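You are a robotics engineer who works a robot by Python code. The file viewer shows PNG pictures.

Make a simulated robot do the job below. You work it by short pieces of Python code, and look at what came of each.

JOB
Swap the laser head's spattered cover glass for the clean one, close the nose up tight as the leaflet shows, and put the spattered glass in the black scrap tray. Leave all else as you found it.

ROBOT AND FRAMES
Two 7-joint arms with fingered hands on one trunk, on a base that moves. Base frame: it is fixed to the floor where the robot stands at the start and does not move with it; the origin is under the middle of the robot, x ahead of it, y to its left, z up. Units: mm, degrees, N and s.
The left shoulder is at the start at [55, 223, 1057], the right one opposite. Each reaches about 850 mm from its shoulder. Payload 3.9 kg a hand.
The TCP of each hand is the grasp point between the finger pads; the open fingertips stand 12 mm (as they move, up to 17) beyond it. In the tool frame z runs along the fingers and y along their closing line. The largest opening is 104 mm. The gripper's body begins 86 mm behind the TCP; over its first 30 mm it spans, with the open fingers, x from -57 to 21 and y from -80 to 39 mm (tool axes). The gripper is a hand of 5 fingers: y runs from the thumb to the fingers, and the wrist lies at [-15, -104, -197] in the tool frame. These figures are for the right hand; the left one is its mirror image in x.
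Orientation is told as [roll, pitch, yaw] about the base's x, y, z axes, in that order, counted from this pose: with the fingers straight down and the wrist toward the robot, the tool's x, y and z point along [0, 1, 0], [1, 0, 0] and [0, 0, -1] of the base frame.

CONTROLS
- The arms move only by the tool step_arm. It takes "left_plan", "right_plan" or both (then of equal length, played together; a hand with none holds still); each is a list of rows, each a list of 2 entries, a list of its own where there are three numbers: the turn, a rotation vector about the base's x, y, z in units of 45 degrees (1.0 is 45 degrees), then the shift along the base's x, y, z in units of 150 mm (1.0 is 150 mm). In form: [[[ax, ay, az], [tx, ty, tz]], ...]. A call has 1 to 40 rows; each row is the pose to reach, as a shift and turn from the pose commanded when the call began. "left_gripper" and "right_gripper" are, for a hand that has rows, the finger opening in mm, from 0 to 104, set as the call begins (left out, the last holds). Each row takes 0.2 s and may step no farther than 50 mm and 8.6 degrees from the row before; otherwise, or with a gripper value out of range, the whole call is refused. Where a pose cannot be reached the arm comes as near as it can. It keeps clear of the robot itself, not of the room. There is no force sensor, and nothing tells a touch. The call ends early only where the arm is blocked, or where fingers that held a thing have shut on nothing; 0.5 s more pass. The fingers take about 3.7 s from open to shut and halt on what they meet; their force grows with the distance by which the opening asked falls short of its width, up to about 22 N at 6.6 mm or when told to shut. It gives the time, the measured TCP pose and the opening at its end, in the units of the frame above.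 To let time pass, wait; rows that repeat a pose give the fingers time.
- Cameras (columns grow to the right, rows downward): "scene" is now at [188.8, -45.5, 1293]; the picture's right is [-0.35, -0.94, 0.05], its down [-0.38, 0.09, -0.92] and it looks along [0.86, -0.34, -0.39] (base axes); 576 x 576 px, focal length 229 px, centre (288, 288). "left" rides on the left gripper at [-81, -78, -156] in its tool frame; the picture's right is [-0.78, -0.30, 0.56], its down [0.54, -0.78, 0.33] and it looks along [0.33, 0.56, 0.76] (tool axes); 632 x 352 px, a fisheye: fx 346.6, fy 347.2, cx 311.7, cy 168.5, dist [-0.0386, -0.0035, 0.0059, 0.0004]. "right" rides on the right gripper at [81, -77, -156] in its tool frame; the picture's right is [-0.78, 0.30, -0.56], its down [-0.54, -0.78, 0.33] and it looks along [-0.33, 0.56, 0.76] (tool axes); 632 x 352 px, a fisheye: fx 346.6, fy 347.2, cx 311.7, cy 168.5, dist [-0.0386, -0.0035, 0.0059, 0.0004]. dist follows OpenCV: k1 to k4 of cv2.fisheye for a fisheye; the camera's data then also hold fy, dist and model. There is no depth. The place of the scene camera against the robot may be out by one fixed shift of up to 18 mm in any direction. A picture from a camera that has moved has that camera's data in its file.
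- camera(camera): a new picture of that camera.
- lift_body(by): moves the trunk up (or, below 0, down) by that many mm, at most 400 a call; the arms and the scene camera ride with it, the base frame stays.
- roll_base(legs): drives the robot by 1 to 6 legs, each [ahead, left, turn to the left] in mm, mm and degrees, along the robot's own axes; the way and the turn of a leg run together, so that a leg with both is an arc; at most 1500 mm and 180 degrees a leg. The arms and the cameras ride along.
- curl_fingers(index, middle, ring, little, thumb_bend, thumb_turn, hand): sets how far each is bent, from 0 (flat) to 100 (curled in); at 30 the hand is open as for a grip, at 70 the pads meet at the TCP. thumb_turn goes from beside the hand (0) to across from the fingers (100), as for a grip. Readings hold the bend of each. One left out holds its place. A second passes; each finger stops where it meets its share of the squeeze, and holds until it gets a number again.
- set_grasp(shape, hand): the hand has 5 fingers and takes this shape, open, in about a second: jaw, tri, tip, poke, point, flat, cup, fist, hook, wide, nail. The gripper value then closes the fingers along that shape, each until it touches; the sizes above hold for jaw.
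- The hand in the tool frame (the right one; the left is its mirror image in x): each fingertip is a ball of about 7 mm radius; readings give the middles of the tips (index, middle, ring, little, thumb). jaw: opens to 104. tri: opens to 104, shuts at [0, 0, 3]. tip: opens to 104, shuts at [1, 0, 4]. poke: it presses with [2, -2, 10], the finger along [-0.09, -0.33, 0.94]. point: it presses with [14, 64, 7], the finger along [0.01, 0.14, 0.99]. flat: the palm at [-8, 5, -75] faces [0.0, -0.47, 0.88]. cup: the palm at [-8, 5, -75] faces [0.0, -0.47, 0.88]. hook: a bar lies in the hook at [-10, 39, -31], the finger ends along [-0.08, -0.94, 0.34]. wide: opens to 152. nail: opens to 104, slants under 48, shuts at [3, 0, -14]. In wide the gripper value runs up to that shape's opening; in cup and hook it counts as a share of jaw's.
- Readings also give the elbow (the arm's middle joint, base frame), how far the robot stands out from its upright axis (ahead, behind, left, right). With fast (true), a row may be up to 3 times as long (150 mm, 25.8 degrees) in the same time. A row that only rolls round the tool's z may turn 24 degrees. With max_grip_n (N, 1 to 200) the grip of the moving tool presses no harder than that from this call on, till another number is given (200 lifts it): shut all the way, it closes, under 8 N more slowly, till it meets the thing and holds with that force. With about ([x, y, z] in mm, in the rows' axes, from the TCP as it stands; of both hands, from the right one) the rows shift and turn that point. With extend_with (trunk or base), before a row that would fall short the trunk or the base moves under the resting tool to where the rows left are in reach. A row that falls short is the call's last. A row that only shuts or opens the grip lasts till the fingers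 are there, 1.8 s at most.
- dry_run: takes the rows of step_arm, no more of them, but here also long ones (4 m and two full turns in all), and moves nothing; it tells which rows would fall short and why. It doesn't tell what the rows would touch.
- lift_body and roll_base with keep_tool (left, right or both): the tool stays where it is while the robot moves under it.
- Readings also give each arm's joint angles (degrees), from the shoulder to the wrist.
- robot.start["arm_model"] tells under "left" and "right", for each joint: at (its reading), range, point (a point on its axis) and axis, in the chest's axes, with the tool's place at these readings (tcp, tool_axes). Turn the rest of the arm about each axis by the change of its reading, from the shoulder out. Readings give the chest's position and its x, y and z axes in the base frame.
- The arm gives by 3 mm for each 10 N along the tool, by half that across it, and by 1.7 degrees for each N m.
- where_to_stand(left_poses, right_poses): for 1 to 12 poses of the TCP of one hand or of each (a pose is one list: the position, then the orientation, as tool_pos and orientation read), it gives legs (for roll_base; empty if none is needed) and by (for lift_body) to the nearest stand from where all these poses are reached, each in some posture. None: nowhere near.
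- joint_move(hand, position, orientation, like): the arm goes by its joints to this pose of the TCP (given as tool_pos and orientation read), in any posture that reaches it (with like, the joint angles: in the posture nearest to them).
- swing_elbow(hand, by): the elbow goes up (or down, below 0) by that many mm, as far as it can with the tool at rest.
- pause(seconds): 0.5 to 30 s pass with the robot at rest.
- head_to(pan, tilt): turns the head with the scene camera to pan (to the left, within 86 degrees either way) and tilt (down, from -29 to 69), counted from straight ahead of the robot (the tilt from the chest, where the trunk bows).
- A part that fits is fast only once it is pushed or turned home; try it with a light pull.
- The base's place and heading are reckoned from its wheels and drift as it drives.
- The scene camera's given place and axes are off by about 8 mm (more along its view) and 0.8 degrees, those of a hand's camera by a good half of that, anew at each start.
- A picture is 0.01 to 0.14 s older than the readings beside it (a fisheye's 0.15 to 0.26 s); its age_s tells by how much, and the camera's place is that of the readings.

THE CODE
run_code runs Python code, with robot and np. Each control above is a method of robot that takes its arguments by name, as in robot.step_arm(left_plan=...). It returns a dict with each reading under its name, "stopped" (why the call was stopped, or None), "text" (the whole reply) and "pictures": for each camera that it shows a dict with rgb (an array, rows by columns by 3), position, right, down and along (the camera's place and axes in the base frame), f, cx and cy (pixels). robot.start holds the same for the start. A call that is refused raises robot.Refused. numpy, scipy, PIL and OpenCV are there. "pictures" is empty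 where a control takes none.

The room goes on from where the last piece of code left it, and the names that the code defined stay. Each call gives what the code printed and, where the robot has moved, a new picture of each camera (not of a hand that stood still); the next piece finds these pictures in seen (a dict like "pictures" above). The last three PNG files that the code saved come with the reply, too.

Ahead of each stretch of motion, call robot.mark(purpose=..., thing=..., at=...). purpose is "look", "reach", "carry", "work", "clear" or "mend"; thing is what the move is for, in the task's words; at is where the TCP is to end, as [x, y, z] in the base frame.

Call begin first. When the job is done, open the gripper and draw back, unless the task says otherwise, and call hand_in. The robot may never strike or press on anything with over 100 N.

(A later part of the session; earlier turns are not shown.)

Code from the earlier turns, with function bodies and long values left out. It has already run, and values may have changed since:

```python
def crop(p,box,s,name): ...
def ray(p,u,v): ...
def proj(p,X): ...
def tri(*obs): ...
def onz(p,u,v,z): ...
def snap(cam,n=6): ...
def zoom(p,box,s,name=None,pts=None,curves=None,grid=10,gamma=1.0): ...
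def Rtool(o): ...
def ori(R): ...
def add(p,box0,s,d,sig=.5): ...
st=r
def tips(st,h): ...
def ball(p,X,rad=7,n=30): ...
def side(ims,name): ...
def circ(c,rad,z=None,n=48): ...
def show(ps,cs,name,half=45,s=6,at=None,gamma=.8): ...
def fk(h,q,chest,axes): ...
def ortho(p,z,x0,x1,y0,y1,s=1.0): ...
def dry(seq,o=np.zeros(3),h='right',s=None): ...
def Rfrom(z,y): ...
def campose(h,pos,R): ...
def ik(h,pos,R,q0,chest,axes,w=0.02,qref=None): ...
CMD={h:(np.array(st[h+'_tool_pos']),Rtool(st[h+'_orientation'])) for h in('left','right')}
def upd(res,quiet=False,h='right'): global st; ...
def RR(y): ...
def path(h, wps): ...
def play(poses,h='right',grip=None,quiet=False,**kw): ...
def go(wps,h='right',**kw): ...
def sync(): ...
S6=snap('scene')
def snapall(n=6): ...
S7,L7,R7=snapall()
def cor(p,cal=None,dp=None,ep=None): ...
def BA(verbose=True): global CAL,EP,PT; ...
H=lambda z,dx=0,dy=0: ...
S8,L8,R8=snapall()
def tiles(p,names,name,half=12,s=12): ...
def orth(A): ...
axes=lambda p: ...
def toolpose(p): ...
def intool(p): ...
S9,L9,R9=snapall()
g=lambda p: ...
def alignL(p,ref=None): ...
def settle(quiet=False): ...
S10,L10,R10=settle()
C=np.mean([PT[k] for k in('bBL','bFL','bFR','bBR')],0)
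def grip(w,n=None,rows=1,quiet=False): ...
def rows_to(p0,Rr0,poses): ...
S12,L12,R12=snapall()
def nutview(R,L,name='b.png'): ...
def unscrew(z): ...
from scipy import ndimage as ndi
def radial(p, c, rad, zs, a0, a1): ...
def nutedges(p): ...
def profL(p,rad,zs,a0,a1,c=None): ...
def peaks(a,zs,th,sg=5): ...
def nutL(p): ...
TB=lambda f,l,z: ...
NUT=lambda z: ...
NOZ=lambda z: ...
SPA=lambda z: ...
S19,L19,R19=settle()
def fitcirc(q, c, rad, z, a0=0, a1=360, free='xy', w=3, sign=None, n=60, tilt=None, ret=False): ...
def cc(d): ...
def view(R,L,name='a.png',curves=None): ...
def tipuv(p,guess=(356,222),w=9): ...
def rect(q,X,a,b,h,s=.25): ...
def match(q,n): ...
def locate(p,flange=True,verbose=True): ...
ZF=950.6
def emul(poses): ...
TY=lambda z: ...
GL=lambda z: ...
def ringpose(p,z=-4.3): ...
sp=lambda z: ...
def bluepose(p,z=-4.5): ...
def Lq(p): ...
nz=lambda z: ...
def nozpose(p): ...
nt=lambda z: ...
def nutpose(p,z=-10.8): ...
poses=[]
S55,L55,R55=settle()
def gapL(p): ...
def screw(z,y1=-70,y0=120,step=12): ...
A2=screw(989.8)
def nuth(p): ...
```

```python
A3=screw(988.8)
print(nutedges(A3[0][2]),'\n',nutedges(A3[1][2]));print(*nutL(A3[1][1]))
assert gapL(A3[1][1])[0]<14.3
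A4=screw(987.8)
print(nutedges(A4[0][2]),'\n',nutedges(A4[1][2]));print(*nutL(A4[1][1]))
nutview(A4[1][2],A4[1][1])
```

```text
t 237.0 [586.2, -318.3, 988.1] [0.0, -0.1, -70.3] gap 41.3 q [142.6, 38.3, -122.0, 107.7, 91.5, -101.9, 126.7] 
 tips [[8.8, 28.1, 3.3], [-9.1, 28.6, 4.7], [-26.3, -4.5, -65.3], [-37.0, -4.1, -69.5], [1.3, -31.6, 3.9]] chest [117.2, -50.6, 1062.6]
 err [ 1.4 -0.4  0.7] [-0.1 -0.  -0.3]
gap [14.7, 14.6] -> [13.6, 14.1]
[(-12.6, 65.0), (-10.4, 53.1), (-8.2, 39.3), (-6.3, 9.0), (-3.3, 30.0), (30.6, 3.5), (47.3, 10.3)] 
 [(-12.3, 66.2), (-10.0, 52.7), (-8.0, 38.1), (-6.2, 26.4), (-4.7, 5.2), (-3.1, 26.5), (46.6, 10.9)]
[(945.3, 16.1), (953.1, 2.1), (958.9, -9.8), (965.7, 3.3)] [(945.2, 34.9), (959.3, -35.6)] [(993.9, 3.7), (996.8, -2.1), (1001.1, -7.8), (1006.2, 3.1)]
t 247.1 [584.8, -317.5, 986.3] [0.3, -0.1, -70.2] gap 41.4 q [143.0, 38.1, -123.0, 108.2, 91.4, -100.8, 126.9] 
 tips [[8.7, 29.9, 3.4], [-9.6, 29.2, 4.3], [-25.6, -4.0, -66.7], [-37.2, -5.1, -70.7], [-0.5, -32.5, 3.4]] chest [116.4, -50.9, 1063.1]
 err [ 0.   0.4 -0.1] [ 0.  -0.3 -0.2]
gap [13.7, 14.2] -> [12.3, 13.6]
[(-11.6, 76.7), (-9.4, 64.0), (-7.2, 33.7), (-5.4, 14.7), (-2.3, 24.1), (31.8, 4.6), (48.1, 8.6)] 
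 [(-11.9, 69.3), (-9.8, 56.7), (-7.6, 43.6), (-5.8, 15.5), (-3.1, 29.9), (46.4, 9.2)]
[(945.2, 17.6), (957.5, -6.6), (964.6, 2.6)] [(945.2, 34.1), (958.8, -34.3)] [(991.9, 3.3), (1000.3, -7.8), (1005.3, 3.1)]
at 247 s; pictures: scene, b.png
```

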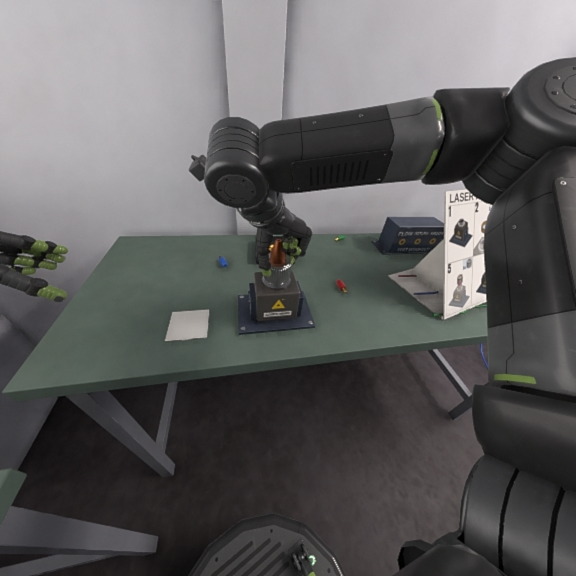

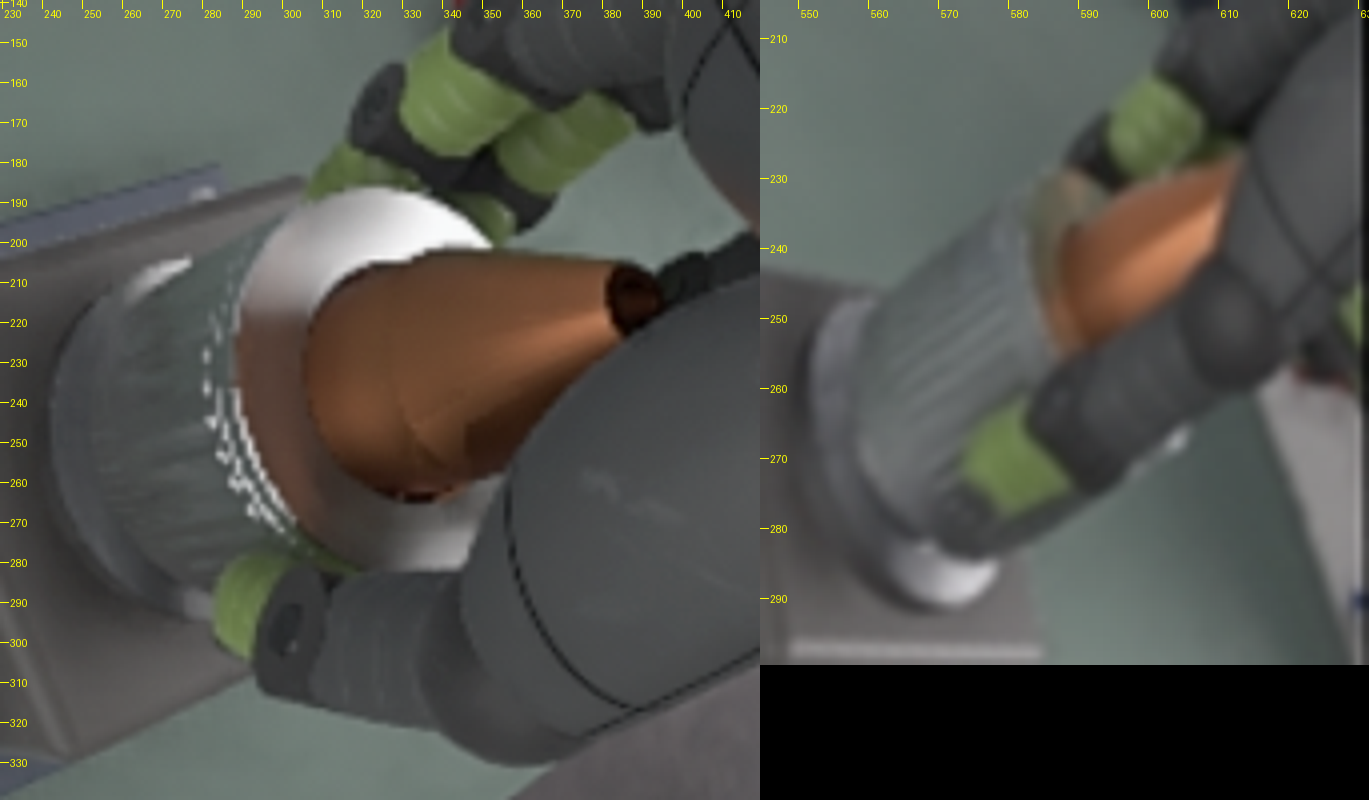

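```python
A5=screw(986.8)
print(nutedges(A5[0][2]),'\n',nutedges(A5[1][2]));print(*nutL(A5[1][1]))
nutview(A5[1][2],A5[1][1])
```

```text
t 257.3 [584.8, -317.4, 985.8] [0.2, 0.0, -70.2] gap 41.9 q [143.7, 38.0, -123.6, 108.1, 91.9, -100.6, 126.9] 
 tips [[8.8, 29.3, 3.7], [-9.3, 28.9, 4.4], [-25.6, -5.1, -64.9], [-36.7, -6.1, -70.0], [0.3, -32.1, 2.5]] chest [117.6, -49.9, 1061.9]
 err [0.  0.5 0.4] [ 0.1 -0.2 -0.2]
gap [12.2, 13.4] -> [11.6, 12.6]
[(-12.6, 69.4), (-10.5, 58.7), (-8.4, 46.3), (-6.5, 25.9), (-3.5, 27.5), (30.6, 5.1), (45.7, 7.7)] 
 [(-12.3, 72.8), (-10.2, 59.8), (-8.0, 37.6), (-6.3, 18.1), (-5.0, 9.6), (-3.2, 30.3), (30.9, 6.0), (45.6, 6.3)]
[(945.3, 15.0), (956.9, -6.1), (964.4, 3.3)] [(945.5, 34.0), (958.1, -31.0)] [(992.4, 4.1), (999.9, -8.5), (1005.2, 3.6)]
at 257 s; pictures: scene, b.png
```

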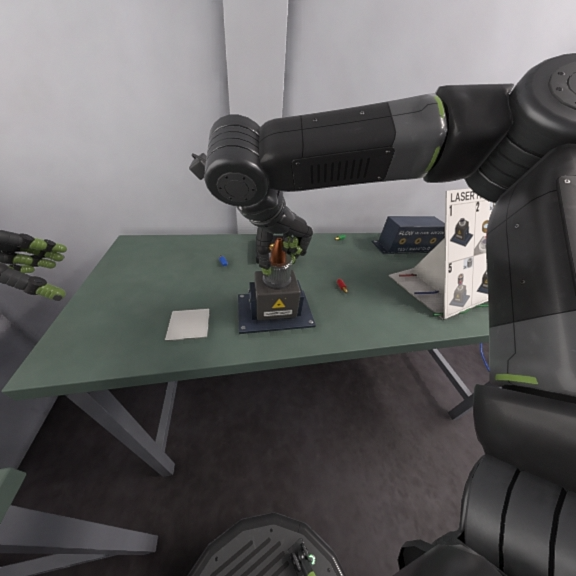

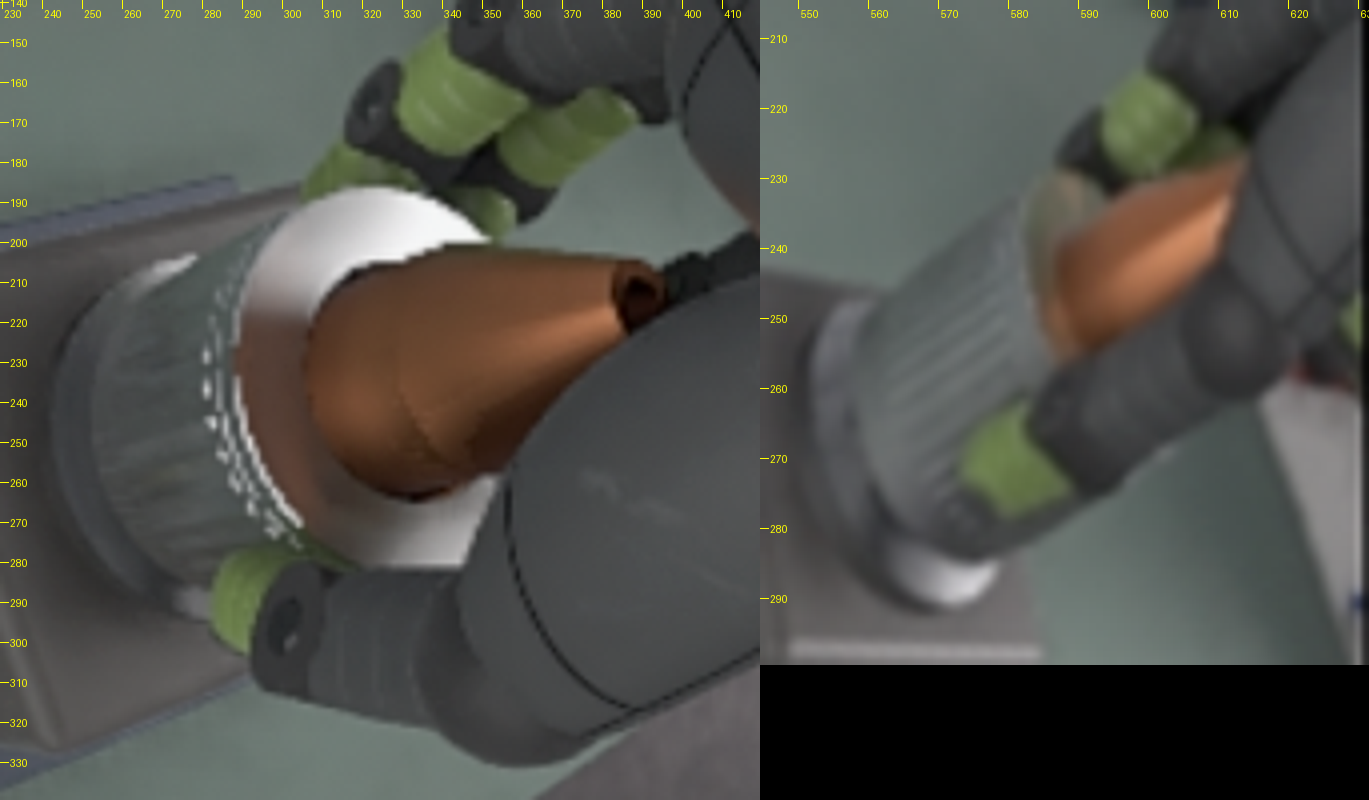

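```python
def knurlR(p):
    q=intool(p);th=np.radians(np.arange(-62,10,.25));zs=np.arange(2,24,.5);T,Z=np.meshgrid(th,zs)
    uv=proj(q,np.stack([26.5*np.cos(T).ravel(),-.5+26.5*np.sin(T).ravel(),Z.ravel()],1))
    a=ndi.map_coordinates(g(p),[uv[:,1],uv[:,0]],order=3).reshape(T.shape).mean(0);return np.degrees(th),a-ndi.gaussian_filter1d(a,20)
def knurlL(p):
    q=Lq(p);th=np.radians(np.arange(65,130,.25));zs=np.arange(964,986,.5);T,Z=np.meshgrid(th,zs)
    uv=proj(q,np.stack([C[0]+26.5*np.cos(T).ravel(),C[1]+26.5*np.sin(T).ravel(),Z.ravel()],1))
    a=ndi.map_coordinates(g(q),[uv[:,1],uv[:,0]],order=3).reshape(T.shape).mean(0);return np.degrees(th),a-ndi.gaussian_filter1d(a,20)
def ph(ta,N):
    t,a=ta;z=(a*np.hanning(len(a))*np.exp(1j*N*np.radians(t))).sum()/len(a)*4;return round(float(np.degrees(np.angle(z))/N),1),round(float(abs(z)),1)
NK=max(range(24,70),key=lambda N:ph(knurlL(L7),N)[1]+ph(knurlR(R19),N)[1]+ph(knurlL(L10),N)[1]);print('ribs',NK)
A6=screw(985.8,y1=30,step=10)
def tstate():
    S,L,R=settle(True);yc=ori(CMD['right'][1])[2]
    print('yaw',round(yc,1),'lag',round(st['right_orientation'][2]-yc,2),round(ori(toolpose(R)[1])[2]-yc,2),'tips',[st['right_fingertips'][i][:2] for i in(0,1,4)],'gap',gapL(L),'knurl hand',ph(knurlR(R),NK),'room',ph(knurlL(L),NK))
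    return S,L,R
T1=tstate()
def turn(y,z): go([(H(z)+np.array([-.7,.4,0])*(y+70)/190,y,10,5)],quiet=True);return tstate()
if abs(st['right_orientation'][2]-30)<.8: T2=turn(30-2.5*360/NK,984.9);nutview(T2[2],T2[1])
```

```text
ribs 36
t 266.2 [583.3, -316.7, 985.1] [0.2, -0.3, 30.1] gap 42.2 q [141.0, 67.4, -116.6, 112.4, 100.5, -59.4, 14.0] 
 tips [[9.1, 29.1, 4.1], [-9.3, 30.1, 3.4], [-25.6, -3.7, -65.5], [-37.4, -5.4, -71.1], [0.7, -33.0, 2.9]] chest [115.4, -49.7, 1062.5]
 err [-1.1  0.9  0.1] [ 0.3 -0.2  0.1]
gap [11.3, 13.0] -> [11.2, 12.3]
yaw 30.0 lag 0.1 0.06 tips [[9.1, 29.1], [-9.3, 30.1], [0.7, -33.0]] gap [11.0, 12.0] knurl hand (0.7, 0.7) room (-1.7, 4.5)
yaw 5.0 lag 0.4 0.32 tips [[9.1, 29.1], [-9.3, 30.1], [-1.5, -31.7]] gap [11.1, 12.1] knurl hand (2.3, 0.1) room (4.1, 4.6)
at 269 s; pictures: scene, right, b.png
```

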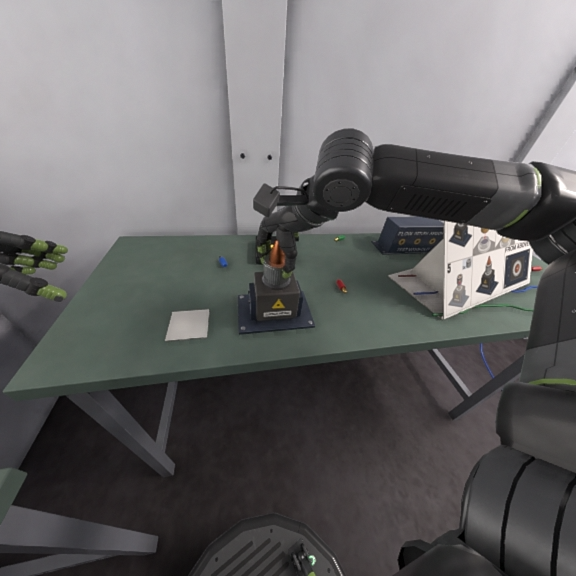

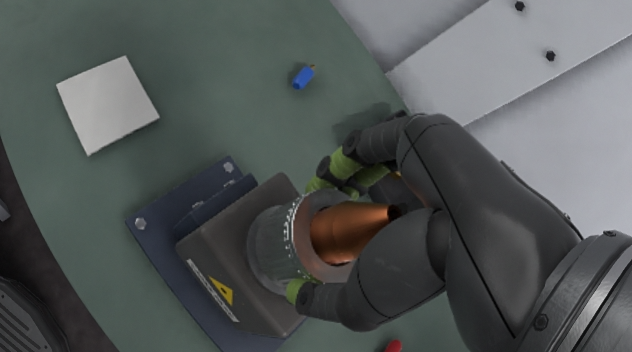

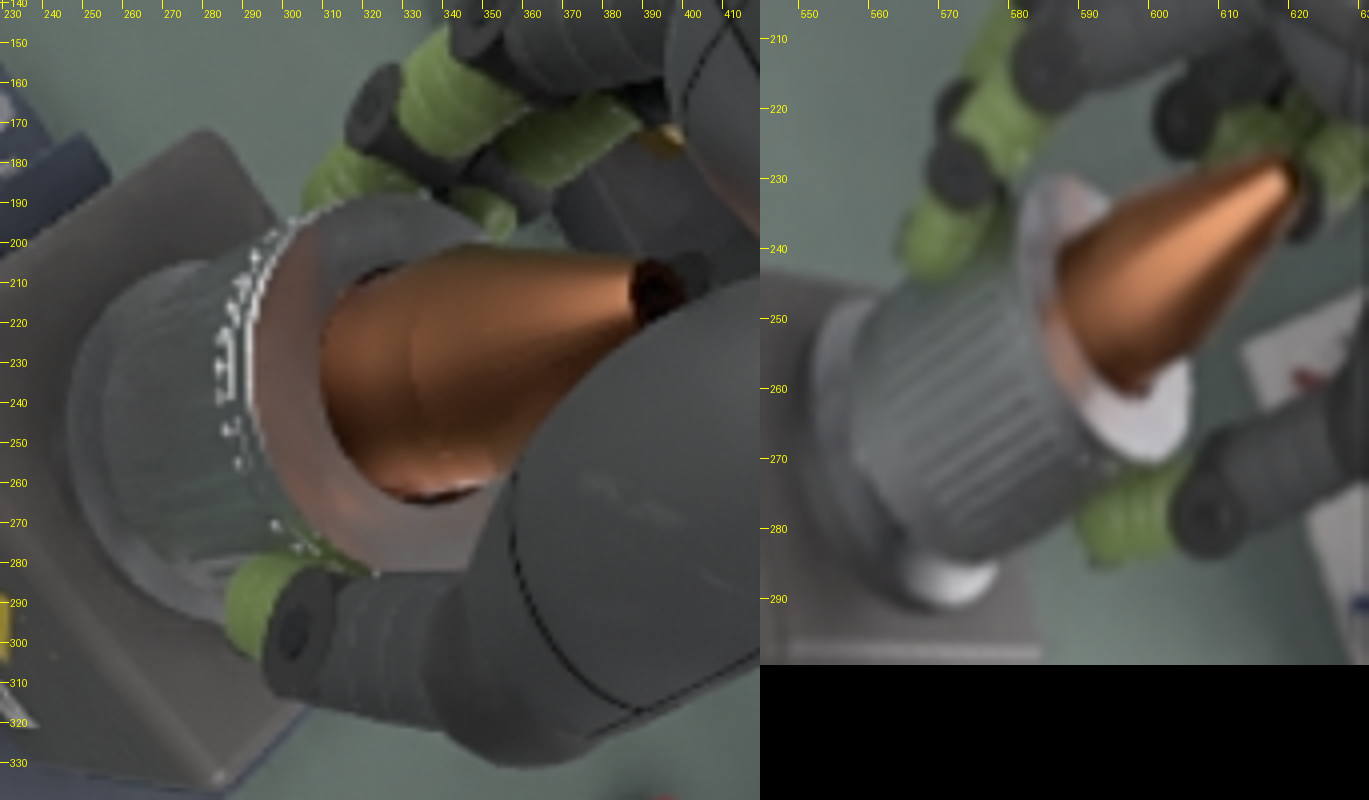

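```python
print('start phase',ph(knurlL(L7),NK))
T3=turn(-10,984.8);nutview(T3[2],T3[1])
```

```text
start phase (1.6, 4.7)
yaw -10.0 lag 0.9 0.83 tips [[9.1, 29.1], [-7.9, 30.0], [-0.8, -31.8]] gap [11.1, 12.4] knurl hand (-0.3, 1.2) room (-0.1, 4.1)
at 270 s; pictures: scene, right, b.png
```

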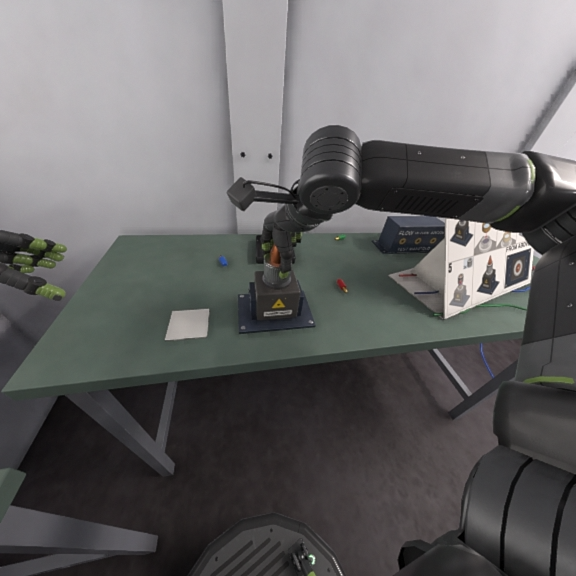

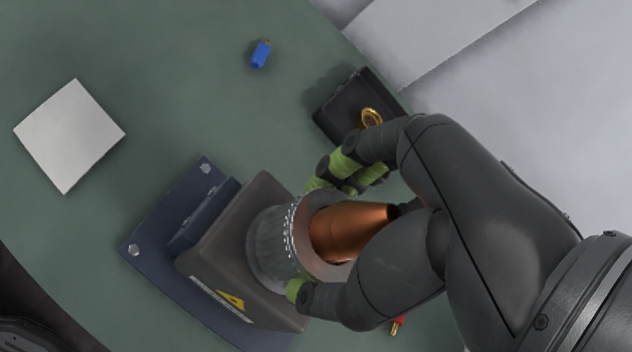

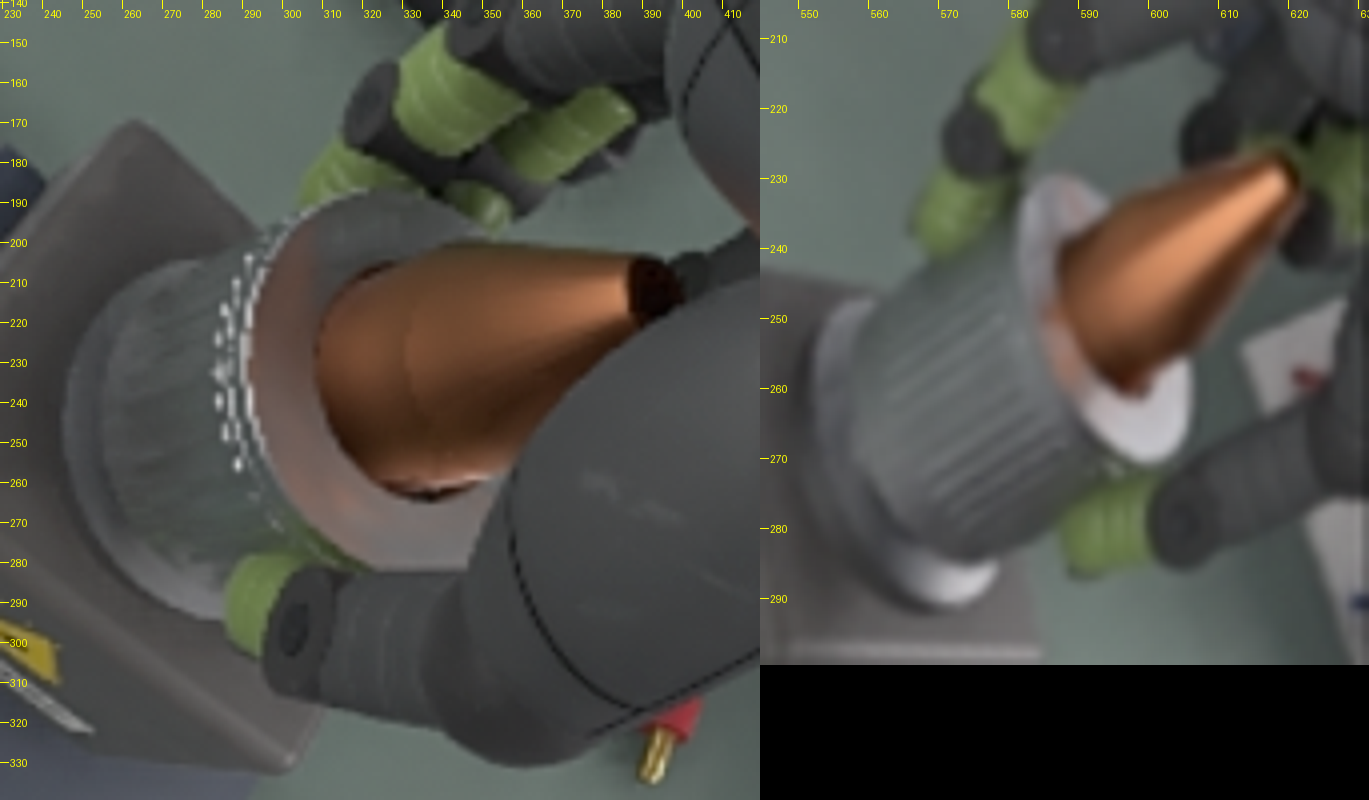

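```python
T4=turn(-17,984.8);nutview(T4[2],T4[1])
```

```text
yaw -17.0 lag 0.7 0.68 tips [[9.1, 29.1], [-7.9, 30.0], [-0.6, -31.6]] gap [11.1, 12.2] knurl hand (0.9, 1.1) room (1.2, 5.1)
at 271 s; pictures: scene, right, b.png
```

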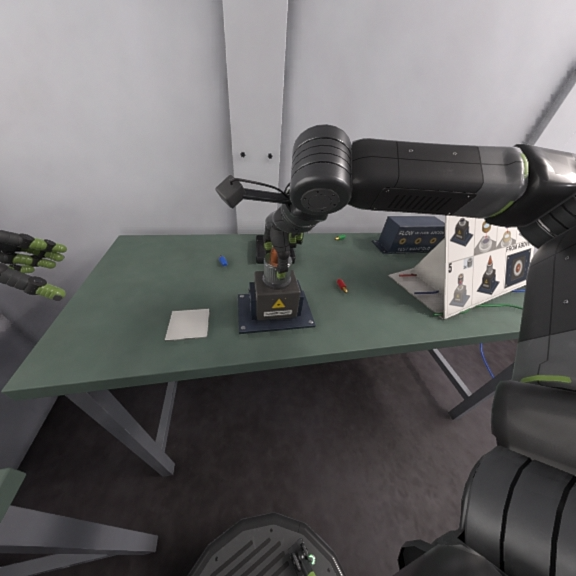

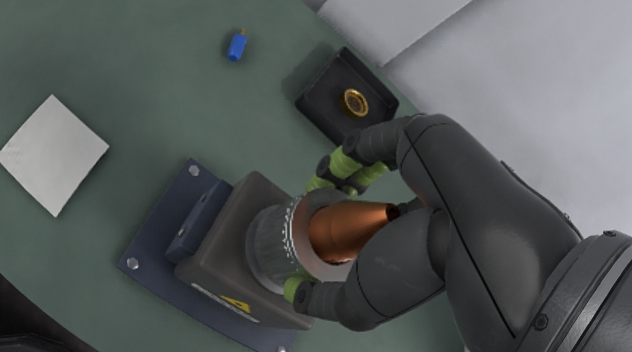

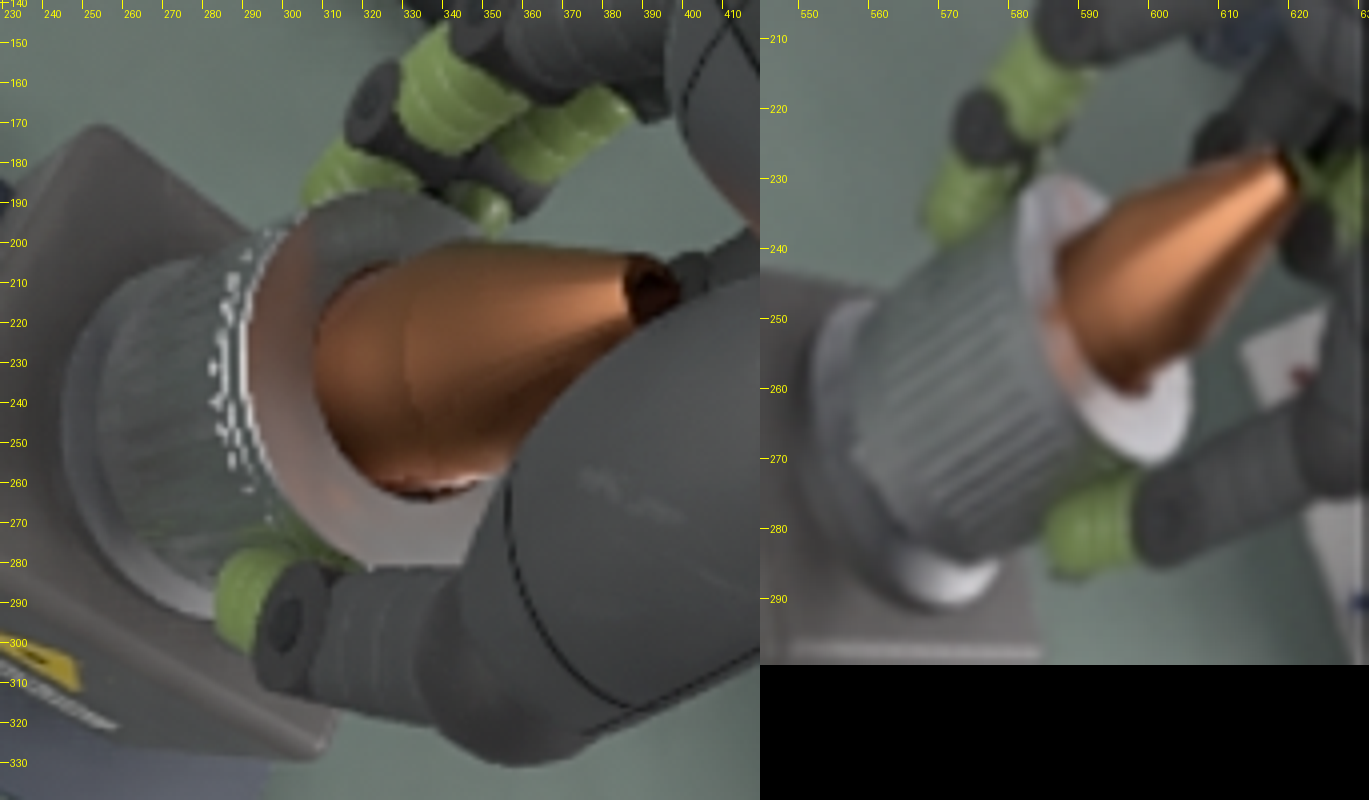

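```python
T5=turn(-20.5,984.8);T6=turn(-24.5,984.8)
side([zoom(T[2],(245,165,365,315),3,gamma=.8) for T in(T3,T4,T5,T6)],'a.png')
side([zoom(alignL(T[1]),(550,225,610,295),6,gamma=.8) for T in(T3,T4,T5,T6)],'b.png')
```

```text
yaw -20.5 lag 0.9 0.93 tips [[9.1, 29.1], [-7.9, 30.0], [1.5, -30.8]] gap [11.2, 12.2] knurl hand (0.3, 1.4) room (-1.7, 4.3)
yaw -24.5 lag 0.9 0.92 tips [[8.7, 27.7], [-7.9, 30.0], [-0.8, -30.5]] gap [11.0, 12.2] knurl hand (5.0, 0.8) room (-1.6, 4.3)
at 274 s; pictures: scene, right, a.png, b.png
```

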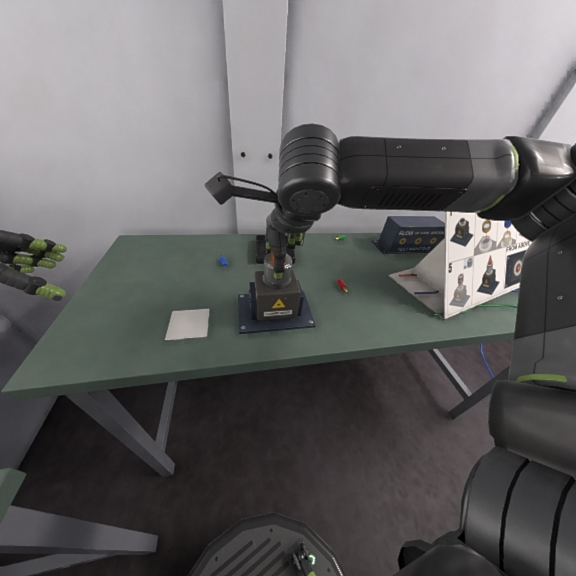

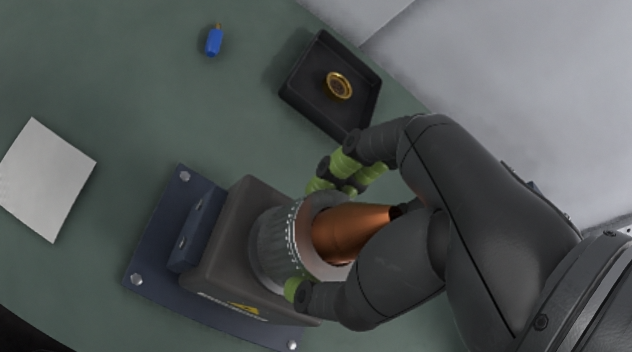

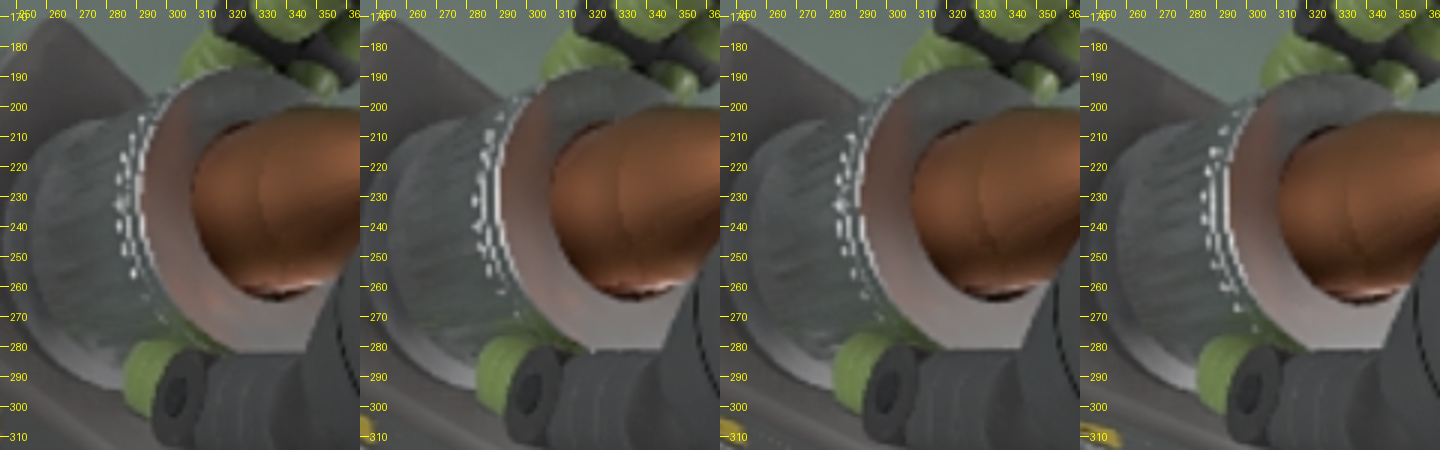

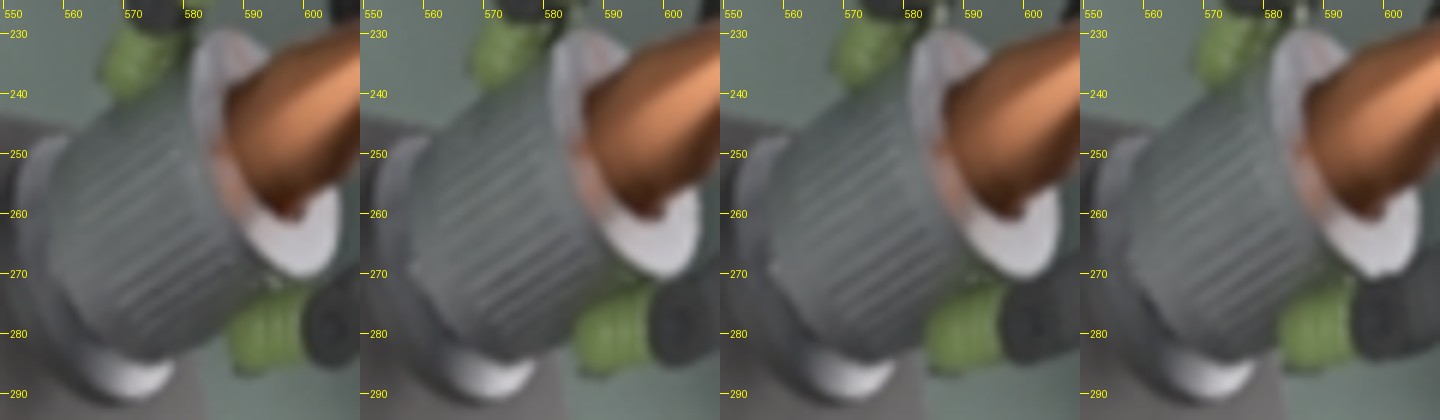

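```python
def knurlL(p,a0=60,a1=112):
    q=Lq(p);th=np.radians(np.arange(a0,a1,.25));zs=np.arange(964,986,.5);T,Z=np.meshgrid(th,zs)
    uv=proj(q,np.stack([C[0]+26.5*np.cos(T).ravel(),C[1]+26.5*np.sin(T).ravel(),Z.ravel()],1))
    a=ndi.map_coordinates(g(q),[uv[:,1],uv[:,0]],order=3).reshape(T.shape).mean(0);return np.degrees(th),a-ndi.gaussian_filter1d(a,20)
print([ph(knurlL(p),NK) for p in(L7,T1[1],T2[1],T3[1],T4[1],T5[1],T6[1])])
T7=turn(-37.5,984.8)
side([zoom(T[2],(245,165,365,315),4,gamma=.8) for T in(T6,T7)],'a.png')
side([zoom(alignL(p),(550,220,632,295),6,gamma=.8) for p in(L7,T6[1],T7[1])],'b.png')
```

```text
[(1.1, 3.0), (-2.4, 3.3), (3.6, 3.0), (-0.7, 2.7), (0.6, 3.6), (-2.5, 3.0), (-2.3, 3.0)]
yaw -37.5 lag 1.6 1.62 tips [[10.2, 29.0], [-7.9, 30.0], [-1.6, -31.6]] gap [10.9, 12.4] knurl hand (4.1, 0.6) room (-2.6, 3.3)
at 275 s; pictures: scene, right, a.png, b.png
```

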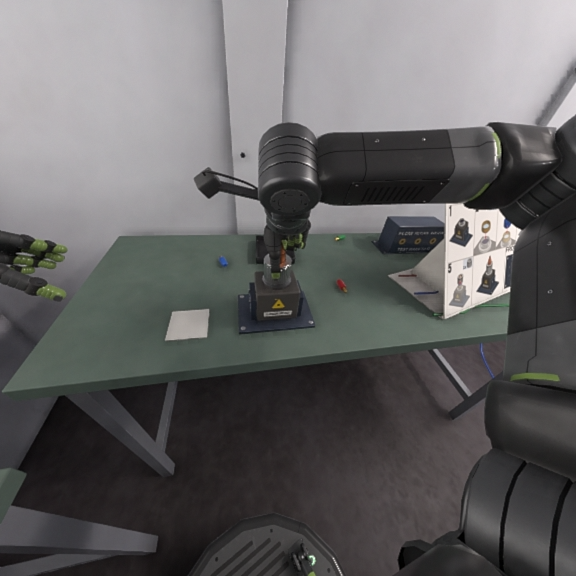

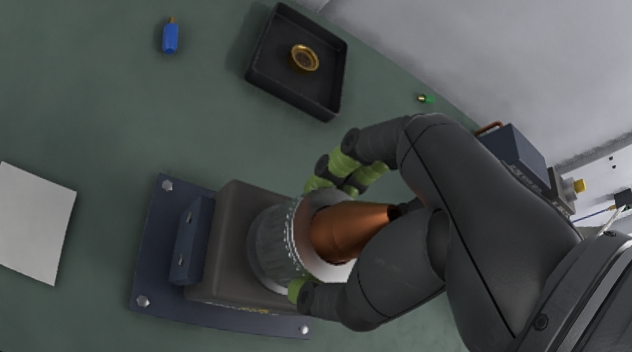

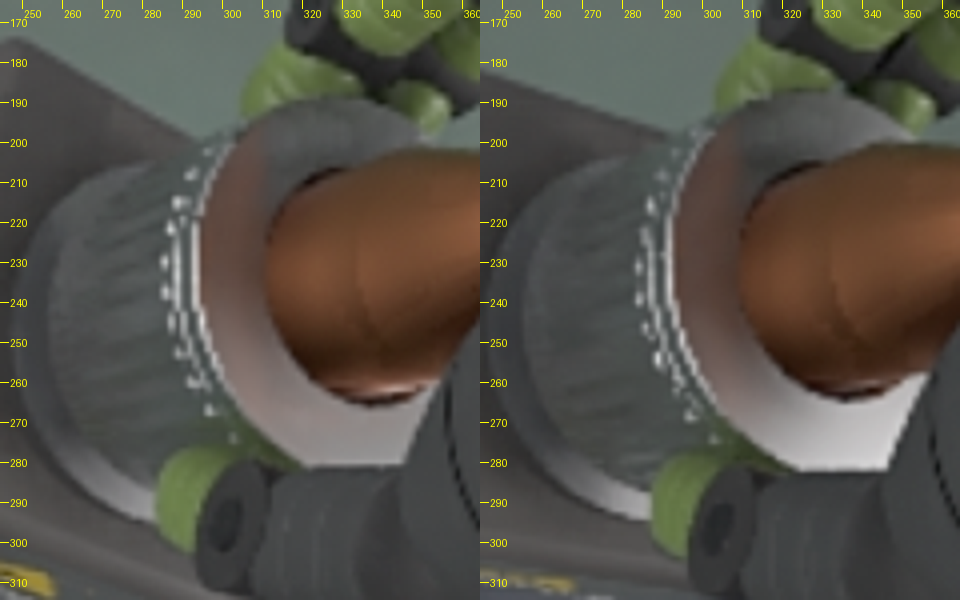

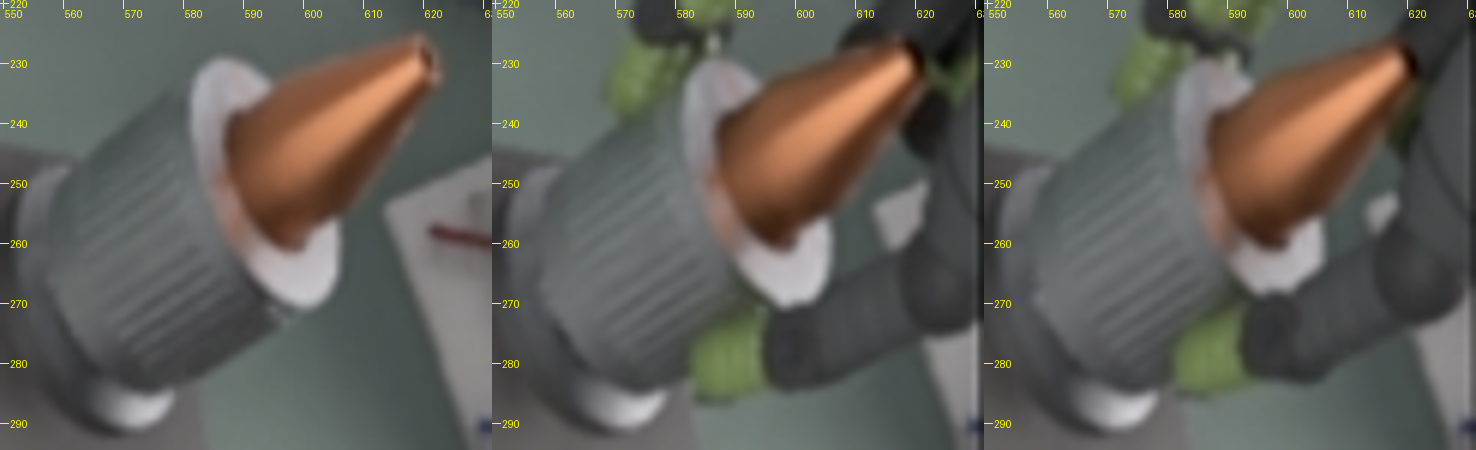

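```python
T8=turn(-41.5,984.8)
```

```text
yaw -41.5 lag 0.1 0.1 tips [[8.5, 25.0], [-9.9, 28.5], [15.3, -21.7]] gap [12.1, 12.2] knurl hand (0.7, 0.6) room (-1.8, 1.3)
at 276 s; pictures: scene, right
```

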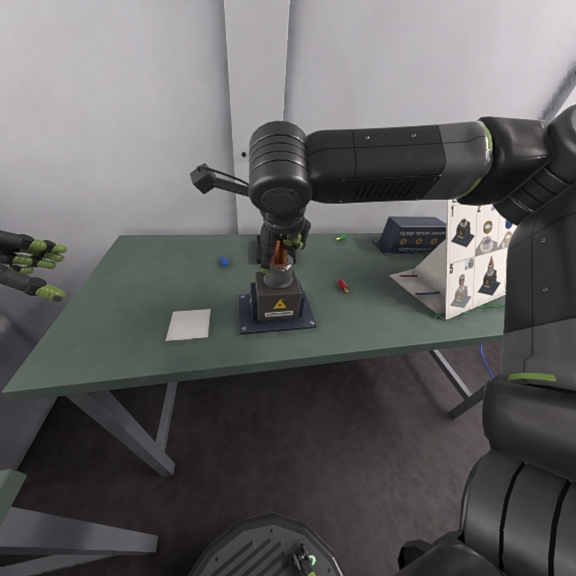

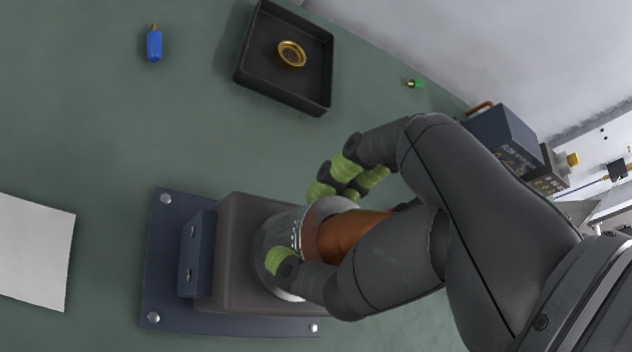

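```python
print(st['right_tool_pos'],st['right_bend'])
robot.mark(purpose='clear',thing='knurled nut',at=H(985).tolist())
grip(84,rows=2)
S60,L60,R60=snapall()
print('room',ph(knurlL(L60),NK),ph(knurlL(L60,55,100),NK),'before',ph(knurlL(T7[1],55,100),NK),ph(knurlL(T6[1],55,100),NK),gapL(L60))
nutview(R60,L60)
```

```text
[590.2, -312.2, 984.4] [56.0, 53.0, 100.0, 100.0, 57.0, 93.0]
t 278.2 [585.6, -317.7, 985.0] [0.0, -0.1, -41.6] gap 85.4 q [143.6, 48.4, -119.8, 117.0, 81.1, -90.7, 102.6] 
 tips [[7.5, 48.7, 4.1], [-8.4, 49.2, 4.3], [-24.6, -7.3, -56.3], [-36.1, -8.7, -62.4], [0.1, -49.3, 2.4]] chest [116.0, -51.5, 1062.7]
 err [0.9 0.1 0.2] [-0.1 -0.1 -0.1]
room (-2.4, 3.4) (-3.1, 3.8) before (-3.3, 3.7) (-3.1, 3.2) [10.8, 12.3]
at 278 s; pictures: scene, right, b.png
```

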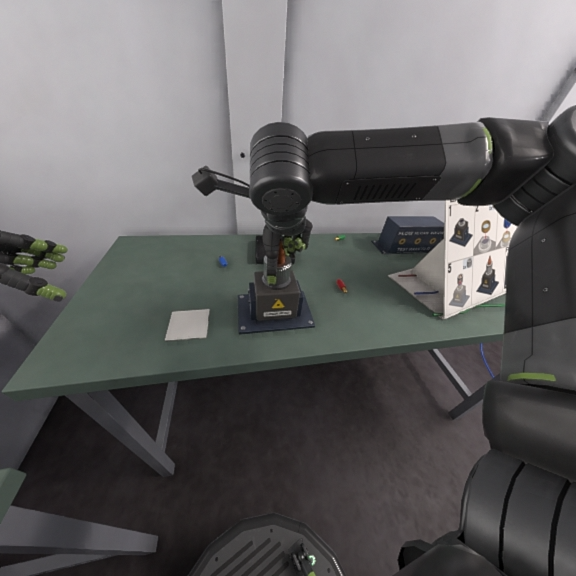

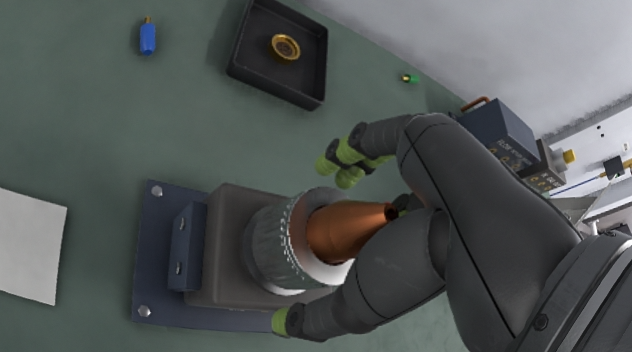

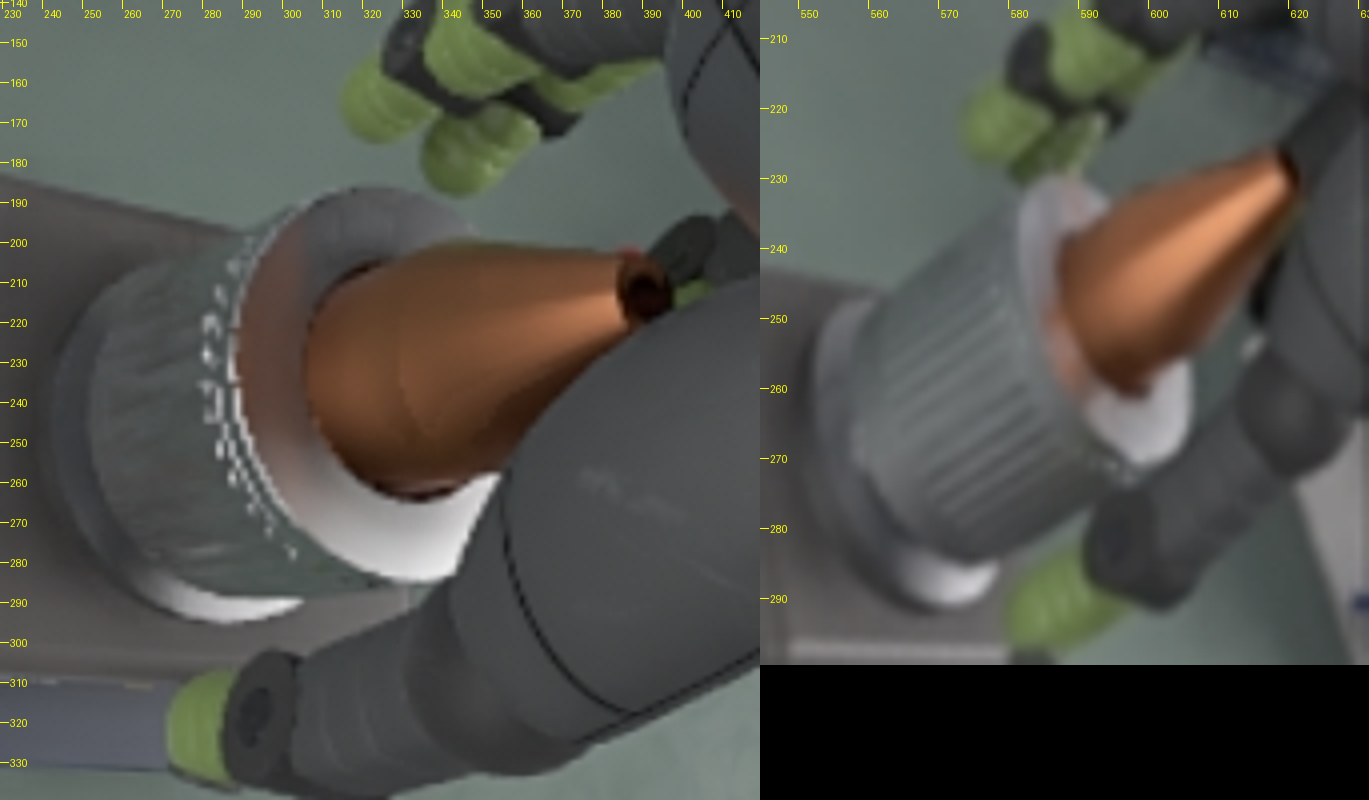

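```python
robot.mark(purpose='clear',thing='laser head',at=[505,-420,1125])
go([(H(1065),-30,18),([560,-350,1105],-15,28),([505,-420,1125],0,30)],grip=104,quiet=True)
S61,L61,R61=settle();locate(R61,False)
print('gap',gapL(L61),'start',gapL(L7));print(*nutL(L61));print(*nutL(L7))
side([zoom(alignL(p),(350,110,632,352),3,gamma=.8,grid=20) for p in(L7,L61)],'a.png')
side([zoom(alignL(p),(545,215,632,300),8,gamma=.8) for p in(L7,L61)],'b.png')
side([zoom(p,(150,180,576,360),2,gamma=.8,grid=50) for p in(S6,S61)],'c.png')
```

```text
t 282.1 [504.9, -419.7, 1125.5] [0.2, 0.0, 0.0] gap 97.6 q [153.8, 75.4, -98.3, 109.7, 97.2, -96.6, 34.5] 
 tips [[8.0, 57.8, 3.7], [-7.7, 59.0, 5.2], [-24.6, -7.3, -56.3], [-36.0, -8.1, -61.6], [0.1, -60.6, 1.2]] chest [116.1, -52.4, 1062.1]
 cam->tool [ 505.1 -420.7 1125. ] [ 0.2 -0.1 -0.2]
true tool [504.92, -420.56, 1125.43] rel C [-79.88, -102.7] [0.19, -0.06, -0.16] cost 4.6 ['bFL', 'bFR', 'bBR', 'tBL', 'tBR', 'tFR', 'tFL', 'dot']
gap [10.7, 12.1] start [10.7, 12.0]
[(940.7, -2.6), (945.9, 17.7), (956.6, -7.2), (964.9, 2.5)] [(940.6, -4.9), (945.7, 35.0), (957.8, -29.3)] [(990.3, 2.5), (998.1, 38.7), (1004.0, -3.1), (1009.2, -4.4)]
[(940.7, -3.1), (945.9, 17.9), (956.6, -7.3), (963.7, 2.4), (968.1, -2.4)] [(940.6, -4.9), (945.6, 36.8), (957.6, -28.9)] [(998.1, 43.2), (1003.8, -3.8), (1009.2, -4.9)]
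at 283 s; pictures: scene, right, a.png, b.png, c.png
```

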